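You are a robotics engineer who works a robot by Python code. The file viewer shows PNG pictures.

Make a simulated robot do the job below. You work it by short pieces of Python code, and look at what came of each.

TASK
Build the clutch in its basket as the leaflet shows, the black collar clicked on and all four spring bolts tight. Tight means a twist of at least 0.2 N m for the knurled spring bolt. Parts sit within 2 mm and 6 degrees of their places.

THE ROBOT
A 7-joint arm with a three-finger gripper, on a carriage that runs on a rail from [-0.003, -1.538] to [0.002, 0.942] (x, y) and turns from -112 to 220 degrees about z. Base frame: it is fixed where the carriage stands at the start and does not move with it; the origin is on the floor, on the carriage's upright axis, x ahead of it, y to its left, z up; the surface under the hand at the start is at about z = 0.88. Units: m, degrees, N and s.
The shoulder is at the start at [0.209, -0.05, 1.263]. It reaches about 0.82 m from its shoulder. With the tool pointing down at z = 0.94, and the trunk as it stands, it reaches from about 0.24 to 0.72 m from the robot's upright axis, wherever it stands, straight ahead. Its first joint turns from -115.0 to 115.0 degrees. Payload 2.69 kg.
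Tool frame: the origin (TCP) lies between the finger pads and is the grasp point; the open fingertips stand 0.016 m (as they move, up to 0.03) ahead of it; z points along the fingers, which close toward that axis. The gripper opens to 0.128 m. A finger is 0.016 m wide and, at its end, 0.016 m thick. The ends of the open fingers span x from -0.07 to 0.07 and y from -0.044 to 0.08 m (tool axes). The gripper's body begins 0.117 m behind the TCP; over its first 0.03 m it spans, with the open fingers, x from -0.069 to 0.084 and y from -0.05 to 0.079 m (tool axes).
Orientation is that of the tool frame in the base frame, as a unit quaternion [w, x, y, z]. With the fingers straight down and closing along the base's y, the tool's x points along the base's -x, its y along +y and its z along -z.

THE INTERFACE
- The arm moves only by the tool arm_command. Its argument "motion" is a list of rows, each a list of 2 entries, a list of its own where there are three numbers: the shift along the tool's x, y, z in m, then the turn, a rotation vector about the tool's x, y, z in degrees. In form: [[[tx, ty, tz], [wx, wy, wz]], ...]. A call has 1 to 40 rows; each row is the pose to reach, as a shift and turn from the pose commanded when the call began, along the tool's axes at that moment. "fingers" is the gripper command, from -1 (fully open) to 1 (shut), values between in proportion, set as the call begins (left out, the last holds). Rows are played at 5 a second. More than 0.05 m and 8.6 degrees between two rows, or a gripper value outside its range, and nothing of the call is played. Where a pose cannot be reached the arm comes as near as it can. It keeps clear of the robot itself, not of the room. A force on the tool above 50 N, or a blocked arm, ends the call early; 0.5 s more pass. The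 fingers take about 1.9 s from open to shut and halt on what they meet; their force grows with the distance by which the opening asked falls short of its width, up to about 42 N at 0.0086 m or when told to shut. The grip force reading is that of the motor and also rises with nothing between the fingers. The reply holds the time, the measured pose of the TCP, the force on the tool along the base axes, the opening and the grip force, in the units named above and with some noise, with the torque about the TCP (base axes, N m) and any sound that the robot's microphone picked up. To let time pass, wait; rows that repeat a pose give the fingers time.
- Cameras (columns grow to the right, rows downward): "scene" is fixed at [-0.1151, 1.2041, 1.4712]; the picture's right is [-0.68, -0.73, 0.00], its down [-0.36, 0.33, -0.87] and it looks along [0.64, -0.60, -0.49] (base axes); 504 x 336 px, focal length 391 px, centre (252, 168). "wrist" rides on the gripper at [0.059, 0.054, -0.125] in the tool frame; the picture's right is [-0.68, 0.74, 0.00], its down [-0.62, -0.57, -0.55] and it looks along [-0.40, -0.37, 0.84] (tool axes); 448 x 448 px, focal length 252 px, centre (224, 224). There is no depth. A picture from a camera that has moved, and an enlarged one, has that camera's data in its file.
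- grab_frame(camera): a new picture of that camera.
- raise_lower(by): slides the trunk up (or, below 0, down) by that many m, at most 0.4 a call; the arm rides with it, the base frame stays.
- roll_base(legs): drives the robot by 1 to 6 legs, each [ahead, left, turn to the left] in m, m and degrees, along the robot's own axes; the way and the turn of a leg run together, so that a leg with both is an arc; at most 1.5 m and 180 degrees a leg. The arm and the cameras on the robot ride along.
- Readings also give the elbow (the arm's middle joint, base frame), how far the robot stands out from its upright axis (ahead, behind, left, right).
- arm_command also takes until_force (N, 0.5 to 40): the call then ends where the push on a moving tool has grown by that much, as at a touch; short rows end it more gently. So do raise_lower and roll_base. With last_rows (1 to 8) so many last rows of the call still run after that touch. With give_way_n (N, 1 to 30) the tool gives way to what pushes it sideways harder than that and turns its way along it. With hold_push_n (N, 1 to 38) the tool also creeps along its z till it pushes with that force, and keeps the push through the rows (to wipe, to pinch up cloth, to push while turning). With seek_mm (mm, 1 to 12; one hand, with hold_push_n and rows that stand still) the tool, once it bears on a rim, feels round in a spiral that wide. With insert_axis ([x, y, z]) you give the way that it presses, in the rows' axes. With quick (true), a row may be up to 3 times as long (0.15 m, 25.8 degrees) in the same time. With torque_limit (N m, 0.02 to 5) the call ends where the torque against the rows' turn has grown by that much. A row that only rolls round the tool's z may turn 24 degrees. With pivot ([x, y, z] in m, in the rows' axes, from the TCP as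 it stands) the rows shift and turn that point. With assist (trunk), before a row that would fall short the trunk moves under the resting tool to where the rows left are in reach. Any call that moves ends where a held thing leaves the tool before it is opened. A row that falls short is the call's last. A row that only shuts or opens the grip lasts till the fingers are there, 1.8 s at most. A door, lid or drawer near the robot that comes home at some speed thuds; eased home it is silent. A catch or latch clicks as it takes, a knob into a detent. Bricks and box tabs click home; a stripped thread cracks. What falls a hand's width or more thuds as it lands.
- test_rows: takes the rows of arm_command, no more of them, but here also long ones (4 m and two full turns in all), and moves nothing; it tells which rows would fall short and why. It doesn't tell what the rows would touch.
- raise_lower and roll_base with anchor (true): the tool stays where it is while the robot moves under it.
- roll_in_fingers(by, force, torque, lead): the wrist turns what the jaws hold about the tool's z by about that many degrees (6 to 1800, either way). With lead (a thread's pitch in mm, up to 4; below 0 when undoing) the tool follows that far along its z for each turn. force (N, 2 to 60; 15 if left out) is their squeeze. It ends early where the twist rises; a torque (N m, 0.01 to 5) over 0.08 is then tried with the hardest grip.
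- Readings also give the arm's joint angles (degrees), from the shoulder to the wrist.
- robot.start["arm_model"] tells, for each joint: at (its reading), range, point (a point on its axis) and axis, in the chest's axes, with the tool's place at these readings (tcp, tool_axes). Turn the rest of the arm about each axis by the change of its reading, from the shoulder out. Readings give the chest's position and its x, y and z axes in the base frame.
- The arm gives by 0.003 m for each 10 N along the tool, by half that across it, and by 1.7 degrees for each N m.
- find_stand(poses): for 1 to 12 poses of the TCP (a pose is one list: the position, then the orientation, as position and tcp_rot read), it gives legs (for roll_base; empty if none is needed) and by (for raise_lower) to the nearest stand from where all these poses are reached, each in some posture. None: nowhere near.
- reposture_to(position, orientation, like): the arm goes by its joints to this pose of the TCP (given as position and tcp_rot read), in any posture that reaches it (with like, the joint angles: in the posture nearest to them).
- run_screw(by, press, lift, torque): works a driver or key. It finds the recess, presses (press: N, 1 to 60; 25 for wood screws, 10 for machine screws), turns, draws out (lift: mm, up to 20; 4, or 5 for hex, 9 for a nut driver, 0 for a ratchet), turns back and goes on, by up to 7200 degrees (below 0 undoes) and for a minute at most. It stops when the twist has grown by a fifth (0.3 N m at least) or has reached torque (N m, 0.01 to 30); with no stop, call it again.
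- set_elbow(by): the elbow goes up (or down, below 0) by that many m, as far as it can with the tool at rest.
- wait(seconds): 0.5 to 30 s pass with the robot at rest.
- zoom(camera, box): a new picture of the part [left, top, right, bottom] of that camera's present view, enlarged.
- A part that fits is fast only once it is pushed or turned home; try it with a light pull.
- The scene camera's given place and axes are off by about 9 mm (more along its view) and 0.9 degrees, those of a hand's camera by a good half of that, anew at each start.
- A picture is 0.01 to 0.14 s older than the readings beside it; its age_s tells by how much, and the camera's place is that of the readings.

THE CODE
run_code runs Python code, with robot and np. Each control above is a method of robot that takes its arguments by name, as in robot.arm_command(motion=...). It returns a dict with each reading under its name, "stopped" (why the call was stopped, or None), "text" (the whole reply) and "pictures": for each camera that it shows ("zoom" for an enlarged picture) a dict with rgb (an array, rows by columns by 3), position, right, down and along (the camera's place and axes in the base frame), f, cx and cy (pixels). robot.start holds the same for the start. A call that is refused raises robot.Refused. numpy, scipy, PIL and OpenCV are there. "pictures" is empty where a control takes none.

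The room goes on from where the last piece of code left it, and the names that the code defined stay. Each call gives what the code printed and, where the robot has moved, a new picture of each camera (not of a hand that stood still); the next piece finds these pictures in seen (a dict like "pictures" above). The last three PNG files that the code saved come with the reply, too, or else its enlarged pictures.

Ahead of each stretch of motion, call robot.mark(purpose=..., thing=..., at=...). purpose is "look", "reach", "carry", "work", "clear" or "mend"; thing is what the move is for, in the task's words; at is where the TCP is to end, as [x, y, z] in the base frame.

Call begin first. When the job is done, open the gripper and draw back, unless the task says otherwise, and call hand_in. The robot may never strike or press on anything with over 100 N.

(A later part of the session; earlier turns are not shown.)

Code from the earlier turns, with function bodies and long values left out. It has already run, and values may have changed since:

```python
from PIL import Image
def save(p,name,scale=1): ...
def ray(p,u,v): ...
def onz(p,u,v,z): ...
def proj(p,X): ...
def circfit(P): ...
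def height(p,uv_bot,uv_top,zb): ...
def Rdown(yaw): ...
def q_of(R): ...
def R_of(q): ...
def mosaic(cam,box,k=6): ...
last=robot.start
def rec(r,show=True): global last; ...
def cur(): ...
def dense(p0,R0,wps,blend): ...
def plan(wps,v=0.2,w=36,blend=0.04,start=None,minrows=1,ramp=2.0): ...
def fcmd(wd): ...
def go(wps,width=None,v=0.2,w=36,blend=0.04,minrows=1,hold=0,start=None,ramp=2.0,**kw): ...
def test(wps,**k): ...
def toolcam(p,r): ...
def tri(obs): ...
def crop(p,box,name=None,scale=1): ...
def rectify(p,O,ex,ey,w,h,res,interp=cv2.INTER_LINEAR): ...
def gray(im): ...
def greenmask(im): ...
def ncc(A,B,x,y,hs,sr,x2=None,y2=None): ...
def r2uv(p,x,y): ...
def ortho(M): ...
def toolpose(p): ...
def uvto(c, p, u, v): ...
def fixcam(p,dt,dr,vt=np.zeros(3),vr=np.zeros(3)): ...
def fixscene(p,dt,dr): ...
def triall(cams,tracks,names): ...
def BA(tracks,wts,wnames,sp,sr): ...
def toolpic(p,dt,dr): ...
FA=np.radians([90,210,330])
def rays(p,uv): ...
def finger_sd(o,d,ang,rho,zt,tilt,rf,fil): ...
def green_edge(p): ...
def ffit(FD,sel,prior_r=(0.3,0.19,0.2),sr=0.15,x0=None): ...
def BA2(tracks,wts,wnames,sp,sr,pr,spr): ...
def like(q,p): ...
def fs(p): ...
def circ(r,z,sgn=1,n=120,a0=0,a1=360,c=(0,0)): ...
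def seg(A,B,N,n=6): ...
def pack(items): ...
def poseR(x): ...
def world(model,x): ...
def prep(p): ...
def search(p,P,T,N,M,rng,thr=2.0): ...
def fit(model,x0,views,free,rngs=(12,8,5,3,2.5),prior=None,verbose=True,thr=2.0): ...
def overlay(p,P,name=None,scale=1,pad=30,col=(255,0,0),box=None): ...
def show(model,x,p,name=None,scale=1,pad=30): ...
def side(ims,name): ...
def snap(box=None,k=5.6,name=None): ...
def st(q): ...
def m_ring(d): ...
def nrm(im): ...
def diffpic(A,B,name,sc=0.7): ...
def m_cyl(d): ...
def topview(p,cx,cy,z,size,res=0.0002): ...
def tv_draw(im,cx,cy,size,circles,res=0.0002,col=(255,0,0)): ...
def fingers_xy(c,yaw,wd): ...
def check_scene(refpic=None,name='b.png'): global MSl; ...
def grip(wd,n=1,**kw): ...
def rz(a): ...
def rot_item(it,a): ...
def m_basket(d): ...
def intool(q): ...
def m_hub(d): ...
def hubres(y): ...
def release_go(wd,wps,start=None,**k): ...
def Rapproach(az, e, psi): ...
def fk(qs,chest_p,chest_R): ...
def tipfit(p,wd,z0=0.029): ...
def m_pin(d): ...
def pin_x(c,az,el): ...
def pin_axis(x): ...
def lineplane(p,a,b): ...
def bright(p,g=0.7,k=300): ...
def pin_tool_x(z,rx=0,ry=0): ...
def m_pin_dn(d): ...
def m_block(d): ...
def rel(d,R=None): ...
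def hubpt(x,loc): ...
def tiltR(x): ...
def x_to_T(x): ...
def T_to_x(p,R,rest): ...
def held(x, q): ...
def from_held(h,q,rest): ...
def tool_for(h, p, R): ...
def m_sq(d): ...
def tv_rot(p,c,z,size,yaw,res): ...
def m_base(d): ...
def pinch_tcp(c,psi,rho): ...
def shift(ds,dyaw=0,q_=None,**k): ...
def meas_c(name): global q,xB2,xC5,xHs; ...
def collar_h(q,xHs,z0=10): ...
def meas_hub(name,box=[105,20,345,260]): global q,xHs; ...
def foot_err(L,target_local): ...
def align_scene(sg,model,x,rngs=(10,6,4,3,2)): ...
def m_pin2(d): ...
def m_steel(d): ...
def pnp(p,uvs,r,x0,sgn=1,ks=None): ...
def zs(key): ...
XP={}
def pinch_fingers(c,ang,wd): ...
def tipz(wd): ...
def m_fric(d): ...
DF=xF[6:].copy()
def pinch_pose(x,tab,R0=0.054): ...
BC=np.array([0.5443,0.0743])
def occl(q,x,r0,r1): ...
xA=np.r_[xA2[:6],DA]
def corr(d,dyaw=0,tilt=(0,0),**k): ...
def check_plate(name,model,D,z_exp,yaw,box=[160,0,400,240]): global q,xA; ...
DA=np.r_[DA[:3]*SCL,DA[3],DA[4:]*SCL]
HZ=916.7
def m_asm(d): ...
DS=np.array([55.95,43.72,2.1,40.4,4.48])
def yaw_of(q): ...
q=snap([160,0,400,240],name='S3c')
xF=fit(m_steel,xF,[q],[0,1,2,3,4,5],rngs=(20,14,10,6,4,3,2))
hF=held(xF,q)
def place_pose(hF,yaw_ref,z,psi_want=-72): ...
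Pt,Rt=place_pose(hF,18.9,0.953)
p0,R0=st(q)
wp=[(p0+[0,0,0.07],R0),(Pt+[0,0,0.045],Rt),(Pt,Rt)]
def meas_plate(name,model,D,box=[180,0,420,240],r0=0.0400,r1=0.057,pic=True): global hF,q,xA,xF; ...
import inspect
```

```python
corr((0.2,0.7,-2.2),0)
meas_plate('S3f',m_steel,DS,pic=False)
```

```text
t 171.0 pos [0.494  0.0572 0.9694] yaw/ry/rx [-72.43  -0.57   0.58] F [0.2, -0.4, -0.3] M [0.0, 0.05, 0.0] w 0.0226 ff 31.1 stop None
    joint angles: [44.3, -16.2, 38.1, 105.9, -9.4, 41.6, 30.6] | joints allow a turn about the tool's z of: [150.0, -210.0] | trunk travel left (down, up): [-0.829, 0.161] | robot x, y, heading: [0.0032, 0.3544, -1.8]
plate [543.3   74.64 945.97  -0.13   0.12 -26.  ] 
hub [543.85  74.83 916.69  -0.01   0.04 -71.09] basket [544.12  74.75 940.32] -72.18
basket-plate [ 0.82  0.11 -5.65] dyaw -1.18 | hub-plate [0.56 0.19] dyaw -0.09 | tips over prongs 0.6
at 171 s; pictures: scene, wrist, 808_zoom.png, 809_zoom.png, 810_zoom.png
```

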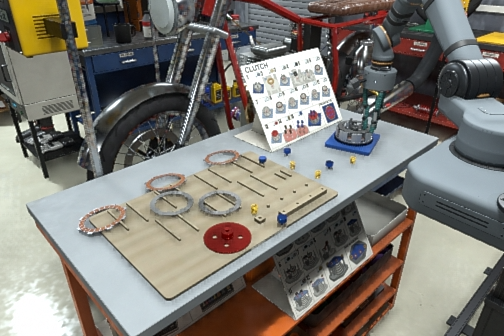

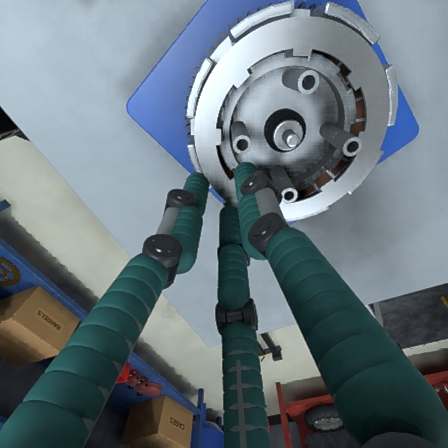

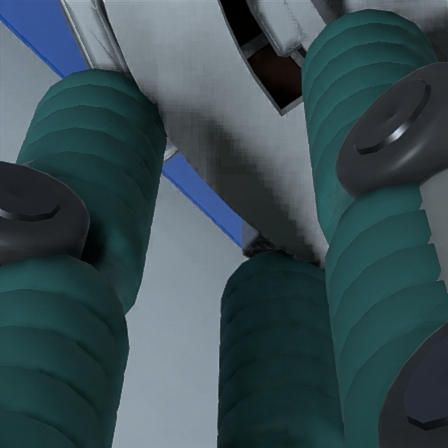

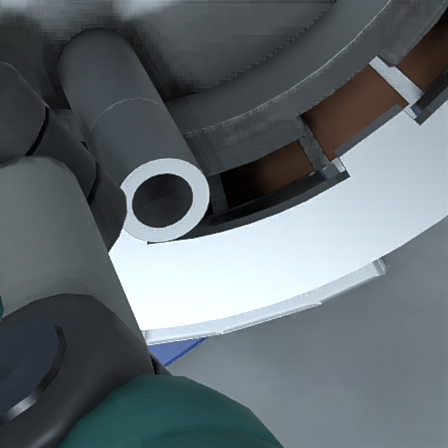

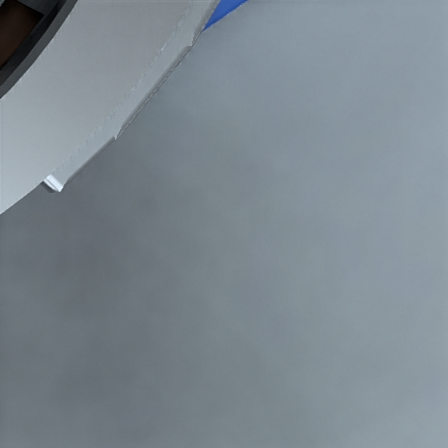

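```python
p0,R0=st(q)
robot.mark(purpose='clear',thing='steel plate 1',at=(p0+[0,0,0.04]).tolist())
release_go(0.031,[(p0+[0,0,0.04],R0)],start=(p0,R0),v=0.1,hold=0)
xs=check_plate('S3g',m_steel,DS,5.2,18.9)
```

```text
t 172.5 pos [0.494  0.0573 1.0079] yaw/ry/rx [-72.34  -0.66   0.51] F [-0.3, -0.7, 0.6] M [0.02, 0.0, 0.03] w 0.0307 ff 0.0 stop None
    joint angles: [44.0, -15.7, 32.7, 104.2, -11.9, 49.9, 28.4] | joints allow a turn about the tool's z of: [150.0, -200.0] | trunk travel left (down, up): [-0.829, 0.161] | robot x, y, heading: [0.0032, 0.3544, -1.8]
fit [543.71  74.87 921.6    0.1    0.2   18.86  55.95  43.72   2.1   40.4    4.48] 
 +- [0.03 0.02 0.08 0.13 0.14 0.06 0.   0.   0.   0.   0.  ] n [177] inl 151 med 0.25
hub [543.55  74.64 915.77   0.04   0.07 -71.1 ] plate-hub [0.16 0.22 5.83] tilt [0.06 0.13] yaw 18.86
at 173 s; pictures: scene, wrist, b.png, a.png
```

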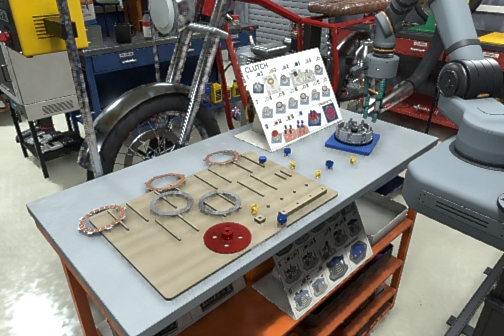

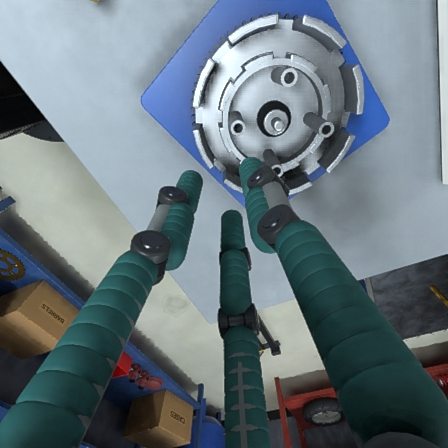

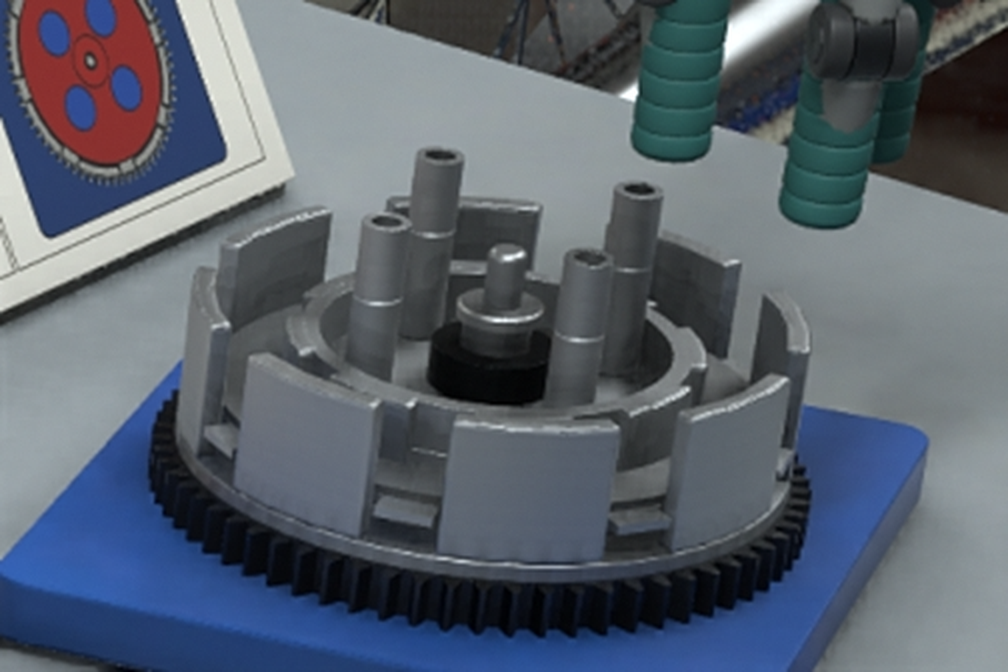

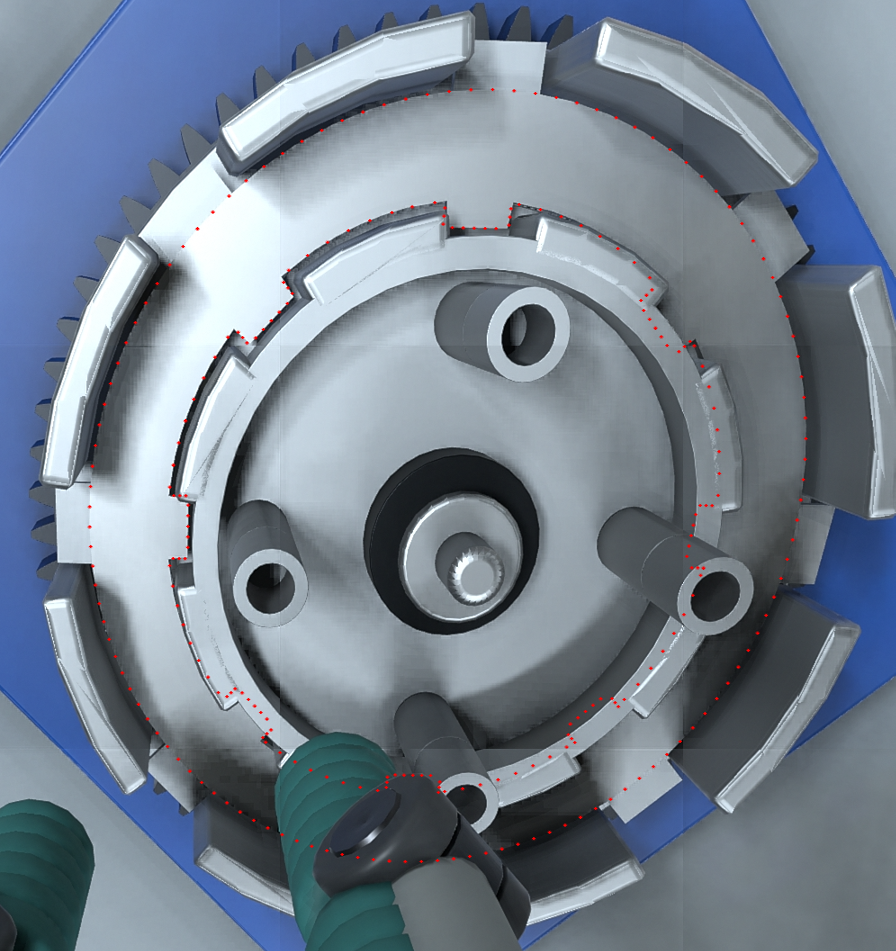

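```python
print({k:np.round(v[:6],1) for k,v in XP.items()})
x3=np.r_[XP['F3'][:6],DF]
Pp,psi=pinch_pose(x3,189,0.054); print(Pp,psi)
Rp=Rdown(psi-360)
print(test([(Pp+[0,0,0.075],Rp),(Pp+[0,0,0.023],Rp)]))
M=check_scene()
ims=[]
im=topview(M,0.72,0.52,0.895,0.26,res=0.0003); im=im['rgb'] if isinstance(im,dict) else im
im=tv_draw(im,0.72,0.52,0.26,fingers_xy(Pp,psi,0.029),res=0.0003)
Image.fromarray(im).save('a.png')
show(m_fric,x3,M,'c.png',scale=2,pad=80)
```

```text
{'F1': array([708.6, 929.6, 892.3,  -5.5,   6.5,  37.6]), 'F2': array([754.4, 716.2, 891.8,   0.1,   8.4,  43.3]), 'F3': array([761.6, 497.2, 892.4,  -2. ,   8.3,   9.2]), 'F4': array([665.1, 594.4, 899. ,  -0.3,  -0.2,  27.8]), 'S1': array([639.3, 770.1, 899. ,  -0.1,  -0.2,   1. ]), 'S2': array([555.6, 676. , 898.9,  -0.2,  -0.1,  44.9]), 'S3': array([495.7, 531. , 900.2,  -0.8,   0.1,   3.1])}
[0.7088 0.4887 0.9004] 279.1635141747153
every row is in reach
at 173 s; pictures: scene, wrist, b.png, a.png, c.png
```

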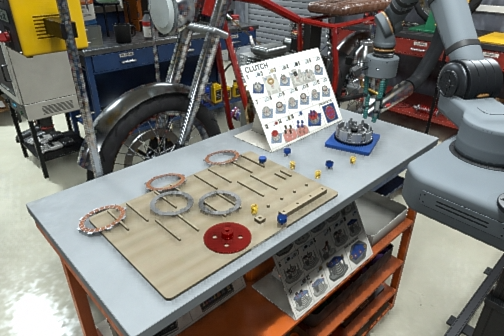

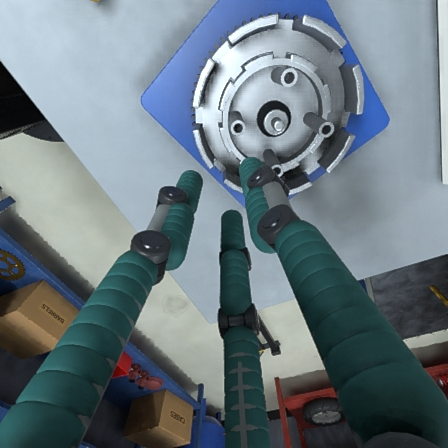

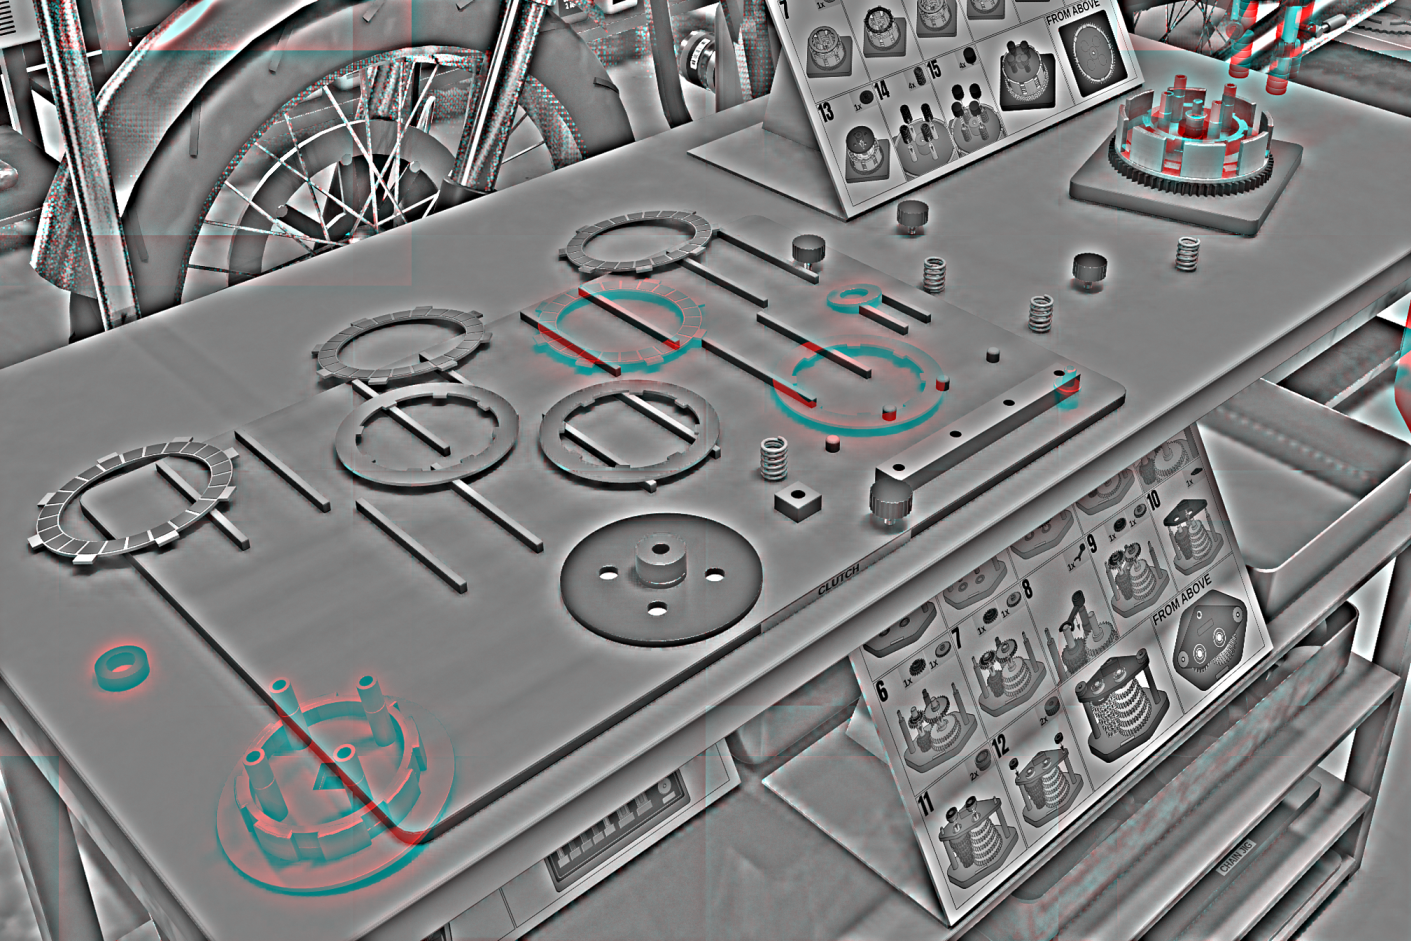

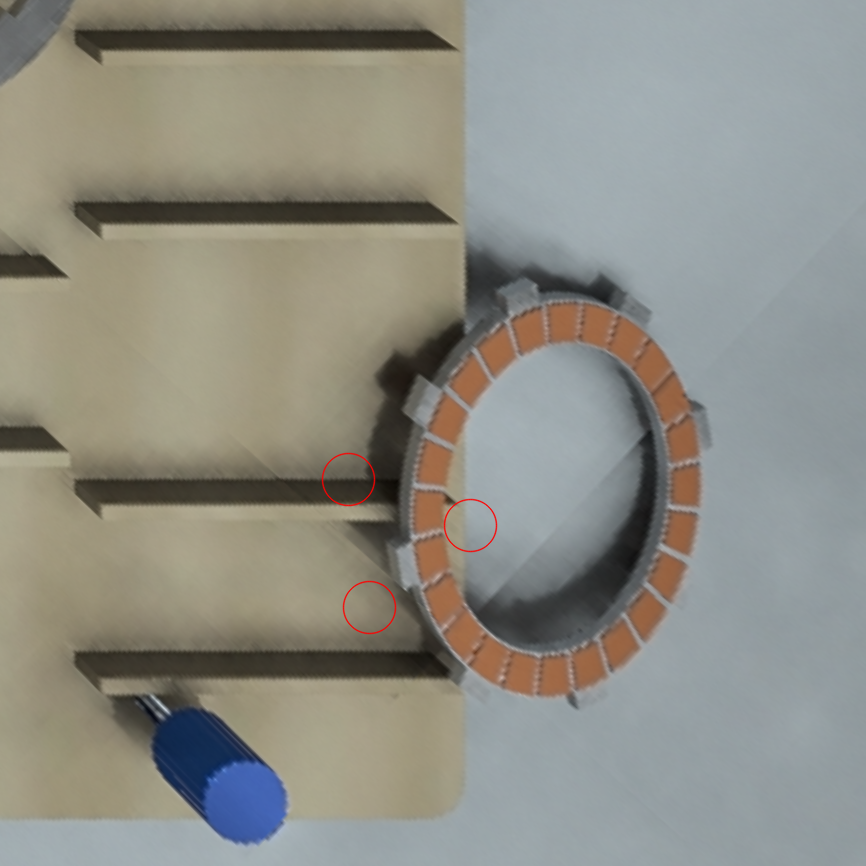

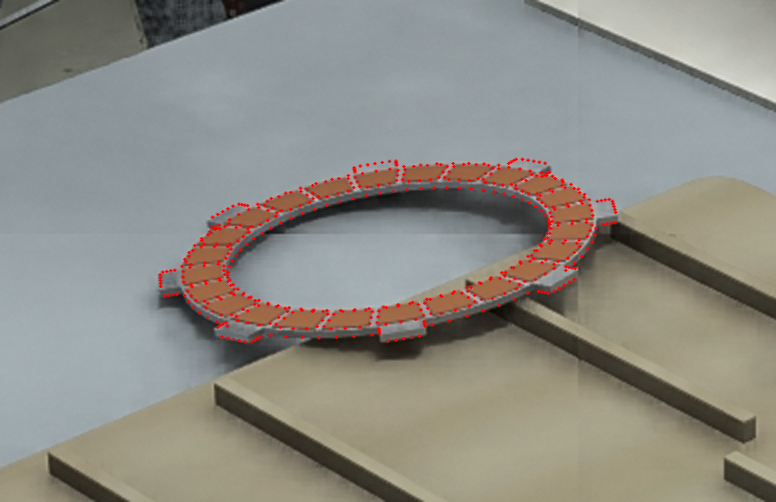

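```python
ims=[]
for tab in (144,234):
    Pp,psi=pinch_pose(x3,tab,0.054); Rp=Rdown(psi-360); print(tab,Pp,psi)
    print(test([(Pp+[0,0,0.075],Rp),(Pp+[0,0,0.021],Rp)]))
    im=topview(M,0.72,0.50,0.896,0.18,res=0.0003); im=im['rgb'] if isinstance(im,dict) else im
    im=tv_draw(im,0.72,0.50,0.18,fingers_xy(Pp,psi,0.029),res=0.0003); ims.append(im)
Image.fromarray(np.hstack(ims)).save('a.png')
print(last['text'])
```

```text
144 [0.7182 0.5289 0.8976] 234.16351417471532
every row is in reach
234 [0.7304 0.4535 0.8985] 324.1635141747153
every row is in reach
time: 172.5
position: [0.494, 0.0573, 1.0079]
tcp_rot: [0.002, 0.59, 0.807, 0.007]
contact_force: [-0.3, -0.7, 0.6]
moment: [0.02, 0.0, 0.03]
width: 0.0307
finger_force: 0.0
joint angles: [44.0, -15.7, 32.7, 104.2, -11.9, 49.9, 28.4]
elbow: [0.3298, 0.1482, 1.438]
joints allow a turn about the tool's z of: [150.0, -200.0]
trunk travel left (down, up): [-0.829, 0.161]
robot x, y, heading: [0.0032, 0.3544, -1.8]
stands out: [0.564, 0.218, 0.801, 2.104]
chest position: [0.001, 0.3536, 1.2121]
chest axes: [[0.9996, -0.0288, 0.0001], [0.0288, 0.9996, -0.0001], [-0.0001, 0.0001, 1.0]]
at 173 s; pictures: scene, wrist, a.png
```

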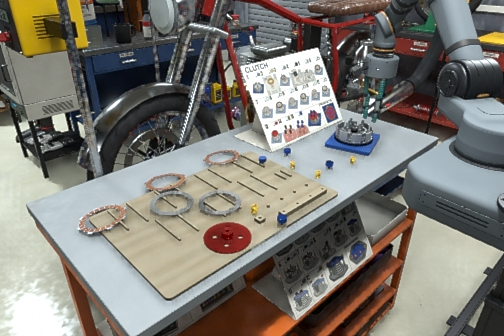

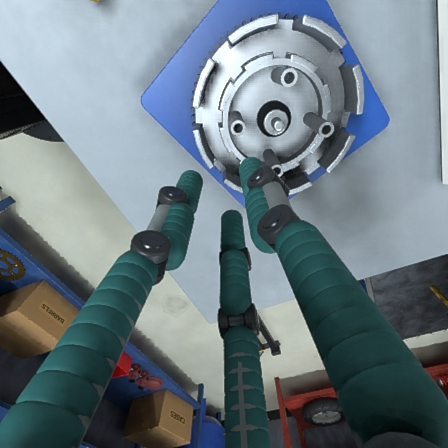

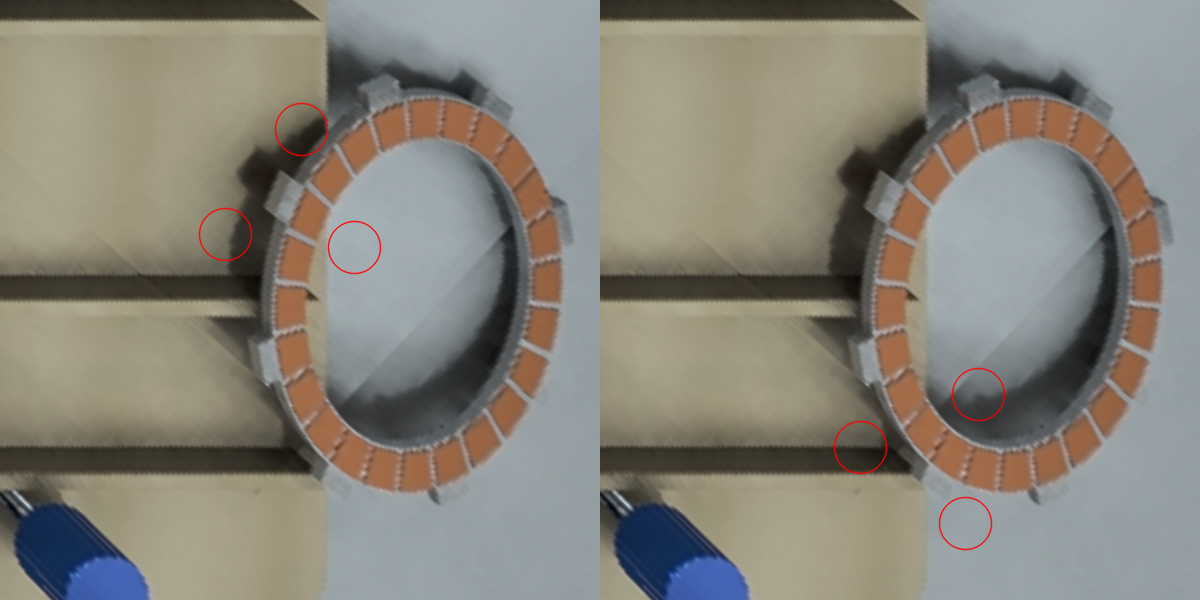

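```python
Pp,psi=pinch_pose(x3,144,0.054); Rp=Rdown(psi-360)
robot.mark(purpose='reach',thing='friction plate 2',at=(Pp+[0,0,0.022]).tolist())
p0,R0=cur()
go([(np.array([0.66,0.46,1.0]),Rdown(-118)),(Pp+[0,0,0.052],Rp)],width=0.029,v=0.22,hold=1,blend=0.08)
q=snap([160,0,400,240],name='F3a')
xF=fit(m_fric,x3,[q],[0,1,2,3,4,5],rngs=(25,16,10,6,3,2)); show(m_fric,xF,q,'a.png',scale=0.9,pad=100)
print(q['pt'],yaw_of(q))
```

```text
t 176.0 pos [0.7144 0.5309 0.9497] yaw/ry/rx [-126.      0.21    0.15] F [-0.3, -0.2, 0.1] M [0.04, 0.02, 0.0] w 0.0287 ff 0.0 stop None
    joint angles: [-14.2, -3.5, 76.0, 26.6, -27.6, 92.6, 114.4] | joints allow a turn about the tool's z of: [60.0, -280.0] | trunk travel left (down, up): [-0.829, 0.161] | robot x, y, heading: [0.0032, 0.3543, -1.8]
fit [761.77 498.37 892.18  -1.52   8.45   9.25  56.64  44.19   2.21  62.11   5.95  55.97  44.86   6.45] 
 +- [0.01 0.01 0.04 0.06 0.05 0.01 0.   0.   0.   0.   0.   0.   0.   0.  ] n [452] inl 425 med 0.23
[0.7148 0.5308 0.9494] -125.99200447256685
at 176 s; pictures: scene, wrist, a.png
```

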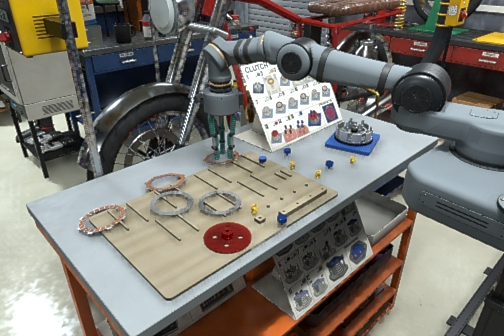

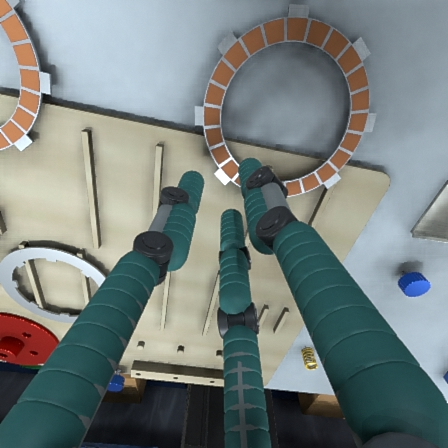

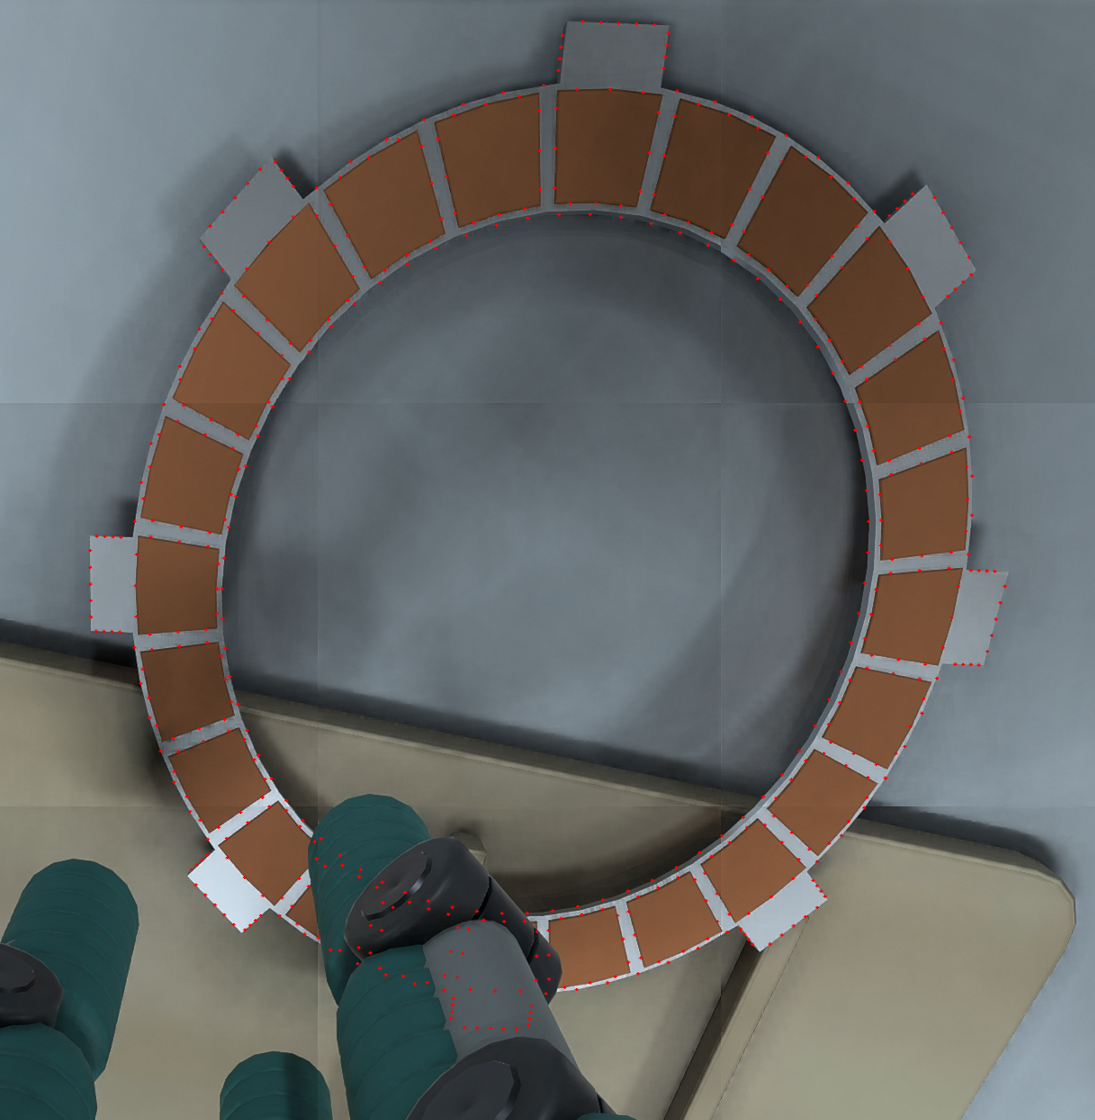

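```python
Pp,psi=pinch_pose(xF,144,0.054); Rp=Rdown(psi-360); print(Pp,psi)
tgt=np.array([Pp[0],Pp[1],0.9205])
p0,R0=st(q)
go([(tgt+[-0.0005,0,0.015],Rp),(tgt+[-0.0005,0,0],Rp)],start=(p0,R0),v=0.05,blend=0.01,hold=1,until_force=4)
q=snap([160,0,400,240],name='F3b')
xF=fit(m_fric,xF,[q],[0,1,2,3,4,5],rngs=(25,16,10,6,3,2))
Pp,psi=pinch_pose(xF,144,0.054)
print('pinch point - TCP',(Pp-q['pt'])*1e3,psi-360,yaw_of(q),q['pt'])
show(m_fric,xF,q,'a.png',scale=0.9,pad=100)
```

```text
[0.7184 0.53   0.8978] 234.2507301729007
t 178.2 pos [0.7195 0.5284 0.9218] yaw/ry/rx [-125.64   -0.2     0.1 ] F [0.4, 0.0, 0.1] M [-0.04, 0.04, -0.01] w 0.0287 ff 0.1 stop None
    joint angles: [-17.0, 0.4, 84.5, 15.2, -28.9, 95.9, 111.6] | joints allow a turn about the tool's z of: [0.0, 0.0] | trunk travel left (down, up): [-0.829, 0.161] | robot x, y, heading: [0.0032, 0.3544, -1.8]
fit [761.61 497.21 892.53  -1.55   8.46   9.26  56.64  44.19   2.21  62.11   5.95  55.97  44.86   6.45] 
 +- [0.01 0.01 0.03 0.04 0.04 0.01 0.   0.   0.   0.   0.   0.   0.   0.  ] n [454] inl 415 med 0.26
pinch point - TCP [ -1.9669  -0.1341 -23.7191] -125.73581161489184 -125.62519019639461 [0.7202 0.529  0.9218]
at 178 s; pictures: scene, wrist, a.png
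```

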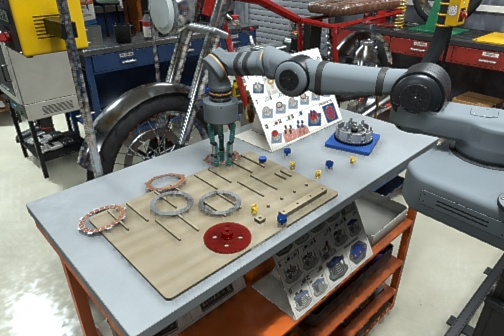

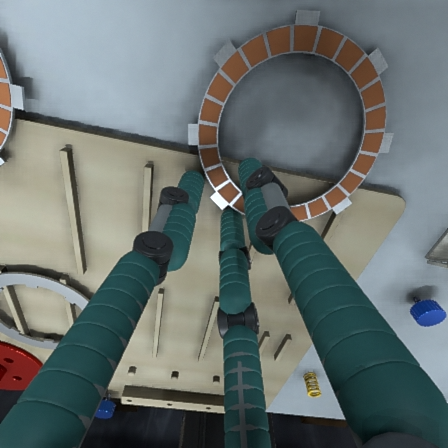

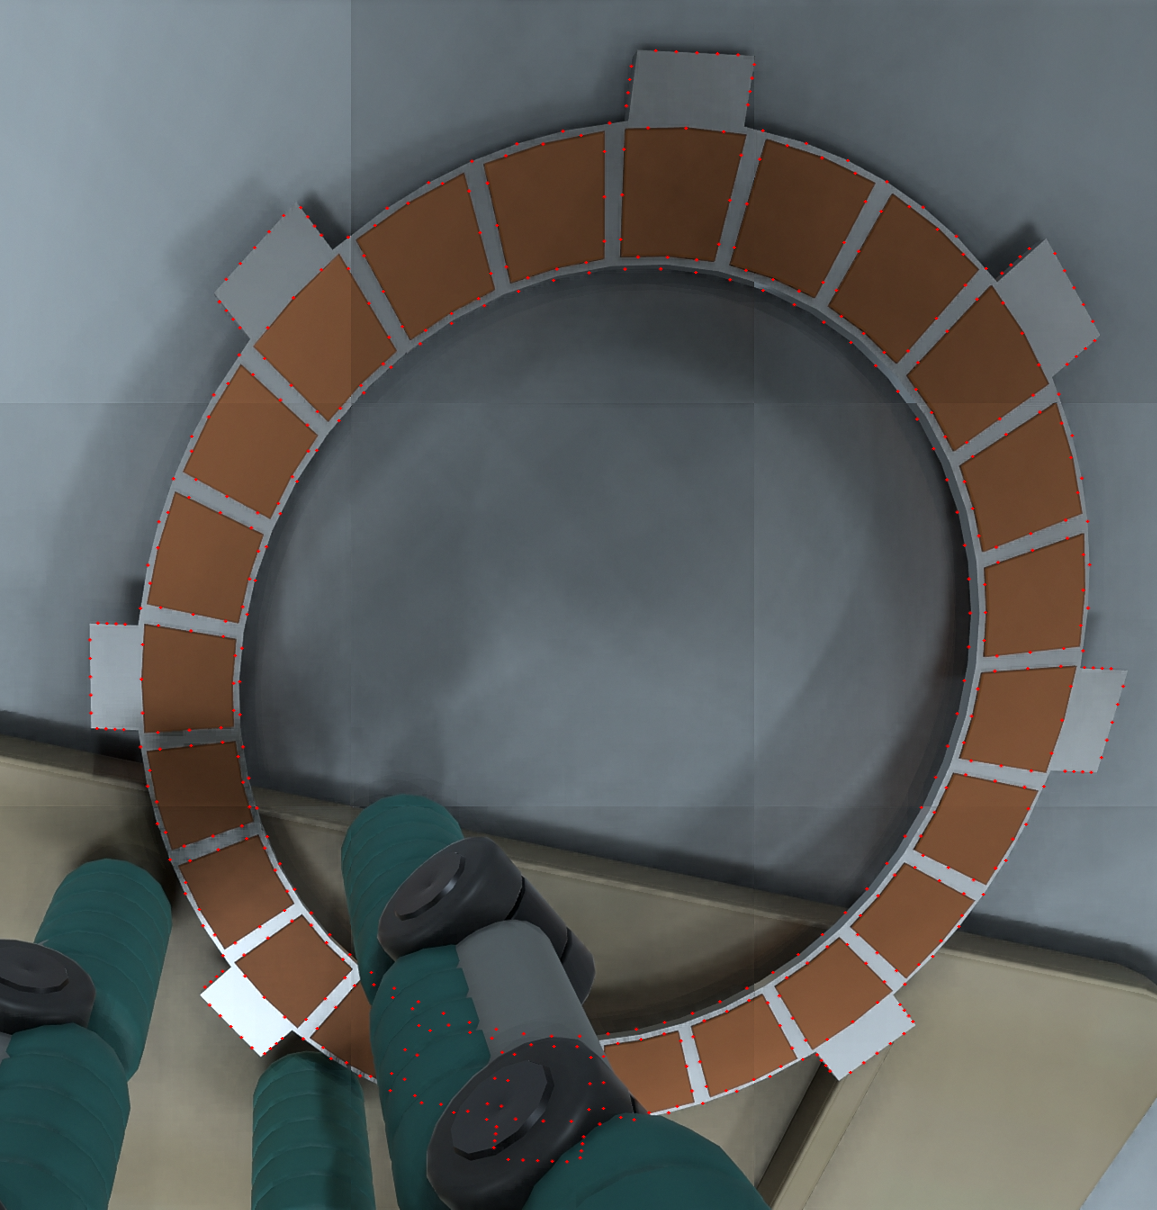

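```python
shift([(-1.6,0,-1.5)],v=0.02,hold=1)
grip(0.012)
q=snap([160,0,400,240],name='F3c')
xF=fit(m_fric,xF,[q],[0,1,2,3,4,5],rngs=(25,16,10,6,3,2)); hF=held(xF,q)
Pp,psi=pinch_pose(xF,144,0.054)
print('pinch point - TCP',(Pp-q['pt'])*1e3,psi-360,yaw_of(q),q['pt'])
Pt,Rt=place_pose(hF,17.85,0.953); print(Pt,(Rt*Rdown(0).inv()).as_euler('zyx',degrees=True))
for a in FA: print((Pt+Rt.apply([(0.019/2+0.008)*np.cos(a),(0.019/2+0.008)*np.sin(a),tipz(0.019)]))*1e3)
show(m_fric,xF,q,'a.png',scale=0.7,pad=100)
```

```text
t 179.3 pos [0.7196 0.5297 0.9196] yaw/ry/rx [-125.64   -0.2     0.1 ] F [-0.4, -0.7, -1.2] M [0.01, 0.03, 0.05] w 0.0287 ff 0.1 stop None
    joint angles: [-19.5, 3.7, 84.3, 16.0, -28.6, 95.1, 111.1] | joints allow a turn about the tool's z of: [60.0, -280.0] | trunk travel left (down, up): [-0.829, 0.161] | robot x, y, heading: [0.0032, 0.3544, -1.8]
t 180.6 pos [0.7197 0.53   0.9195] yaw/ry/rx [-125.64   -0.2     0.1 ] F [-0.9, 0.1, -0.5] M [-0.01, -0.02, -0.03] w 0.0192 ff 27.7 stop None
    mean force: [0.13, 0.1, -0.06] | joint angles: [-19.7, 3.9, 84.3, 16.0, -28.6, 95.1, 111.1] | joints allow a turn about the tool's z of: [60.0, -280.0] | trunk travel left (down, up): [-0.829, 0.161] | robot x, y, heading: [0.0032, 0.3544, -1.8]
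fit [763.57 498.72 892.19  -1.4    8.43   8.61  56.64  44.19   2.21  62.11   5.95  55.97  44.86   6.45] 
 +- [0.01 0.01 0.03 0.04 0.04 0.01 0.   0.   0.   0.   0.   0.   0.   0.  ] n [446] inl 409 med 0.26
pinch point - TCP [  0.5211   0.7302 -22.0285] -126.39165562847154 -125.62414115865725 [0.72   0.5301 0.9198]
[0.4917 0.054  0.9747] [-71.1141  -3.7664   7.9063]
[510.1105  63.2925 948.7299]
[490.2223  40.8533 944.2919]
[480.4323  69.3485 947.5985]
at 181 s; pictures: scene, wrist, a.png
```

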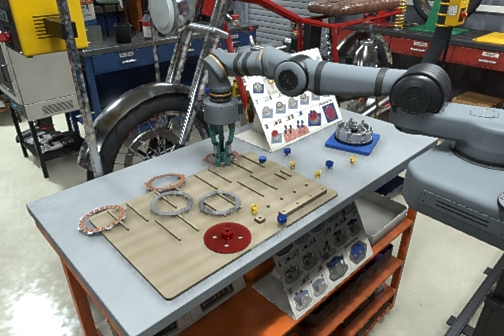

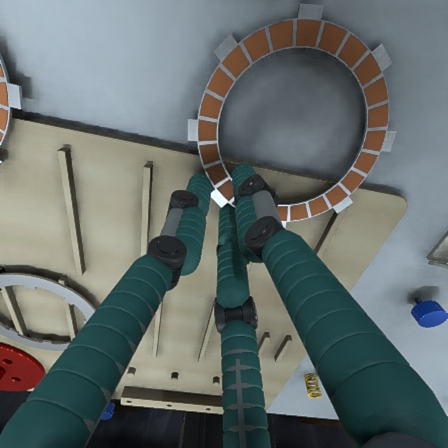

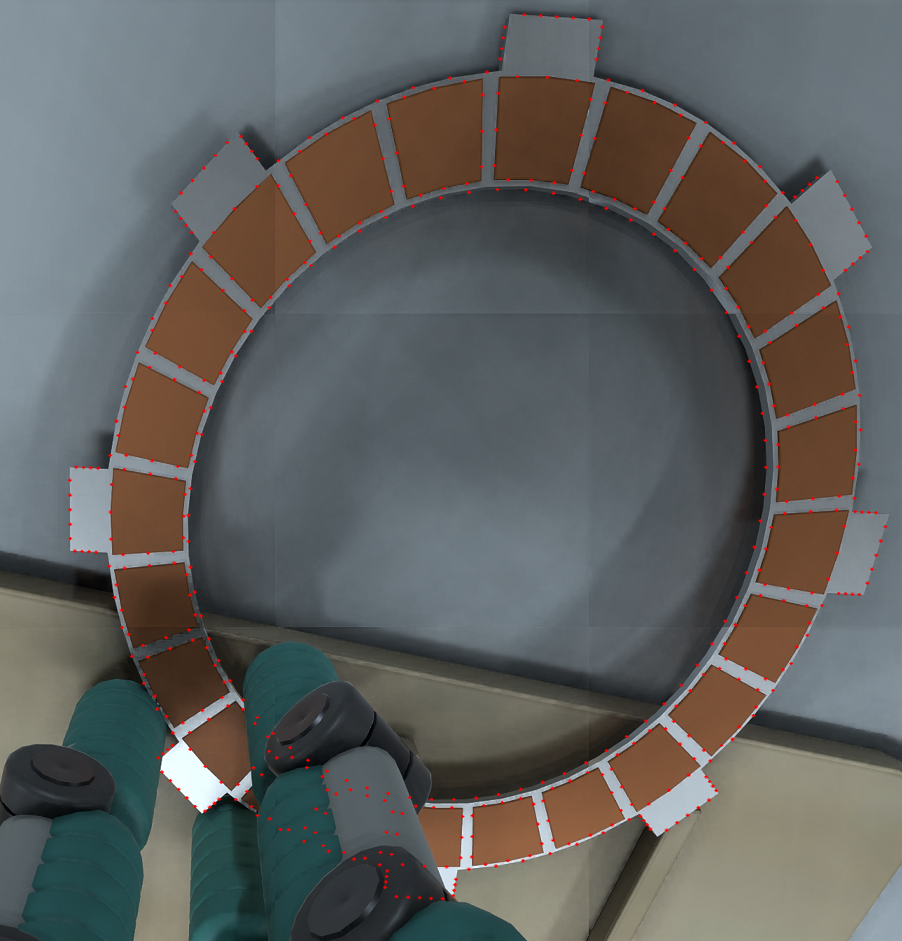

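```python
robot.mark(purpose='carry',thing='friction plate 2',at=(Pt+[0,0,-0.003]).tolist())
p0,R0=st(q)
wps=[(p0+[-0.004,0,0.03],R0),(p0+[-0.03,-0.005,0.075],R0),(np.array([0.56,0.45,1.015]),Rdown(-108)),(Pt+[0,0.0,0.048],Rt),(Pt+[0,0,0.012],Rt)]
print(test(wps,start=(p0,R0)))
go(wps,start=(p0,R0),v=0.2,blend=0.04,hold=1,ramp=3)
meas_plate('F3d',m_fric,DF,r0=0.0435)
```

```text
every row is in reach
t 185.1 pos [0.4921 0.0522 0.987 ] yaw/ry/rx [-71.55  -3.88   7.53] F [0.1, 0.4, 0.2] M [0.02, 0.03, 0.04] w 0.0192 ff 28.4 stop None
    joint angles: [-22.4, 76.7, 54.4, 64.8, -13.4, 76.8, -9.6] | joints allow a turn about the tool's z of: [190.0, -170.0] | trunk travel left (down, up): [-0.829, 0.161] | robot x, y, heading: [0.0032, 0.3544, -1.8]
plate [545.13  71.73 965.97  -0.46  -0.01  62.62] 
hub [543.46  75.13 916.29   0.05   0.06 -71.11] basket [543.74  75.03 939.93] -72.19
basket-plate [ -1.39   3.3  -26.04] dyaw 0.19 | hub-plate [-1.67  3.4 ] dyaw 1.27 | tips over prongs 17.51
at 185 s; pictures: scene, wrist, a.png
```

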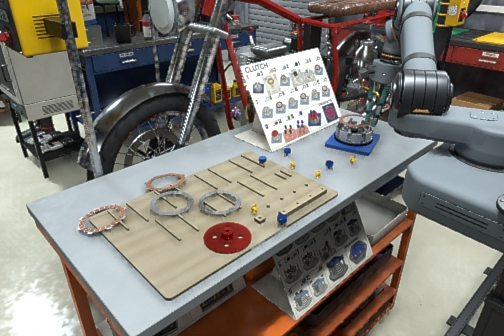

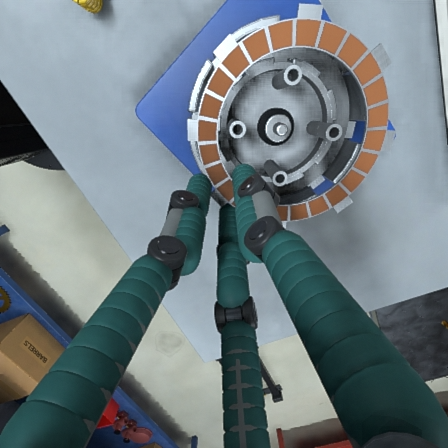

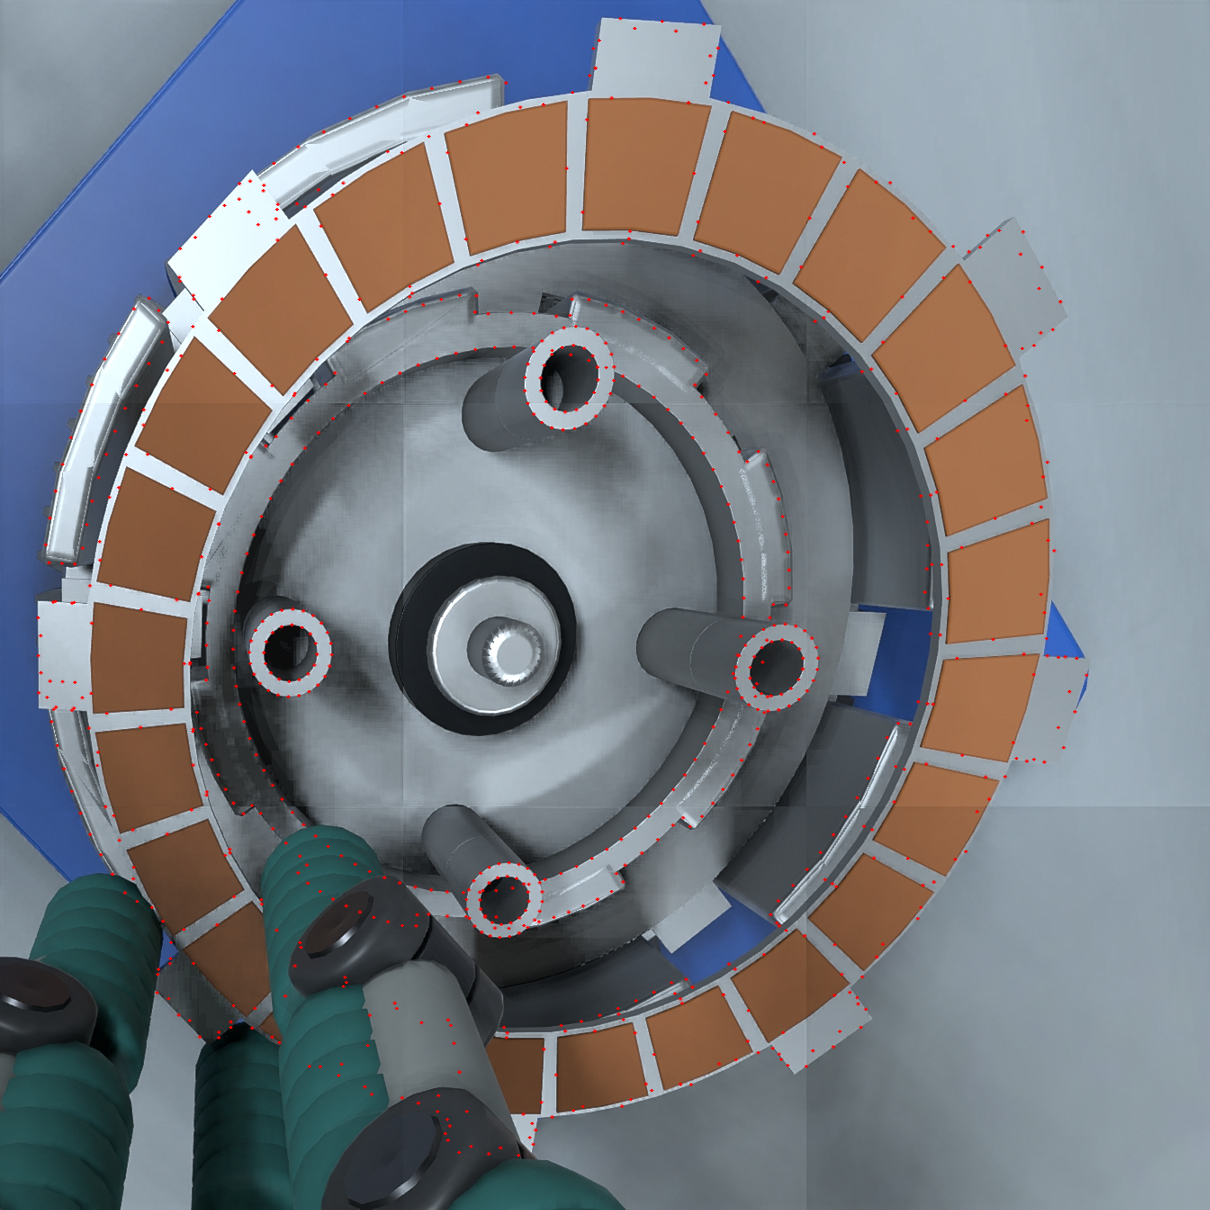

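```python
print(last['elbow'])
corr((-1.2,2.8,-14.5),0.2,(0.4,0),v=0.04)
meas_plate('F3e',m_fric,DF,r0=0.0435,pic=False); save(crop(q,[0,0,1344,1344],None,0.5),'a.png')
```

```text
[0.3496, 0.1945, 1.3463]
t 186.2 pos [0.4908 0.0562 0.9749] yaw/ry/rx [-70.87  -3.82   8.13] F [-0.6, 0.6, -0.1] M [0.02, -0.01, 0.01] w 0.0192 ff 26.8 stop None
    joint angles: [-23.2, 77.6, 55.7, 65.7, -12.4, 75.0, -9.9] | joints allow a turn about the tool's z of: [180.0, -160.0] | trunk travel left (down, up): [-0.829, 0.161] | robot x, y, heading: [0.0032, 0.3544, -1.8]
plate [542.48  77.27 953.65   0.12   0.08  63.14] 
hub [543.28  74.81 917.34   0.06   0.02 -71.09] basket [543.53  74.71 940.97] -72.17
basket-plate [  1.05  -2.56 -12.68] dyaw -0.31 | hub-plate [ 0.8  -2.45] dyaw 0.77 | tips over prongs 3.88
at 186 s; pictures: scene, wrist, a.png
```

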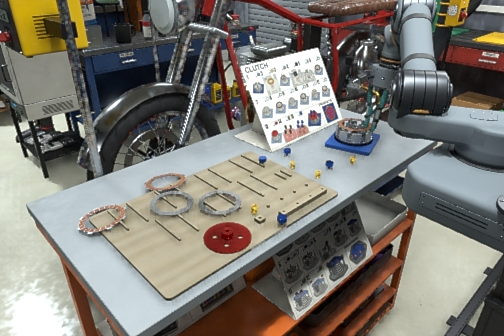

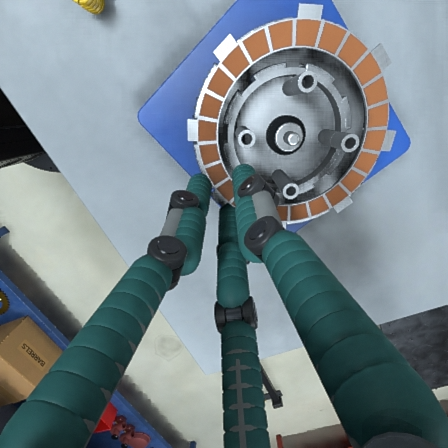

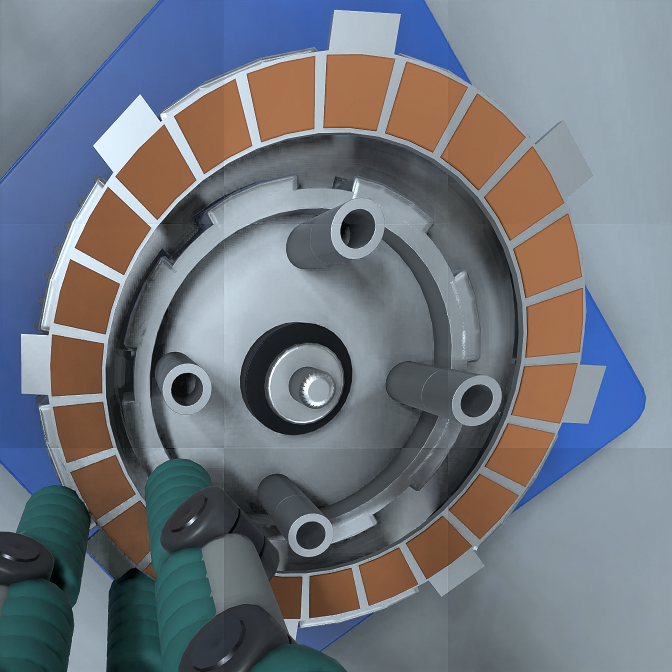

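```python
corr((0.9,-2.2,-2.6),-0.2)
meas_plate('F3f',m_fric,DF,r0=0.0435,pic=False); save(crop(q,[0,0,1344,1344],None,0.5),'a.png')
```

```text
t 187.0 pos [0.4913 0.0539 0.9714] yaw/ry/rx [-70.88  -3.73   8.2 ] F [-0.3, -0.1, -0.3] M [-0.02, 0.02, 0.01] w 0.0192 ff 27.9 stop None
    joint angles: [-22.7, 77.0, 56.2, 65.2, -12.4, 75.0, -10.0] | joints allow a turn about the tool's z of: [180.0, -160.0] | trunk travel left (down, up): [-0.829, 0.161] | robot x, y, heading: [0.0032, 0.3544, -1.8]
plate [544.35  75.02 949.95   0.2    0.05  63.13] 
hub [544.12  74.79 915.86   0.07   0.04 -71.1 ] basket [544.38  74.68 939.5 ] -72.19
basket-plate [  0.03  -0.34 -10.45] dyaw -0.31 | hub-plate [-0.23 -0.23] dyaw 0.77 | tips over prongs 1.55
at 187 s; pictures: scene, wrist, a.png
```

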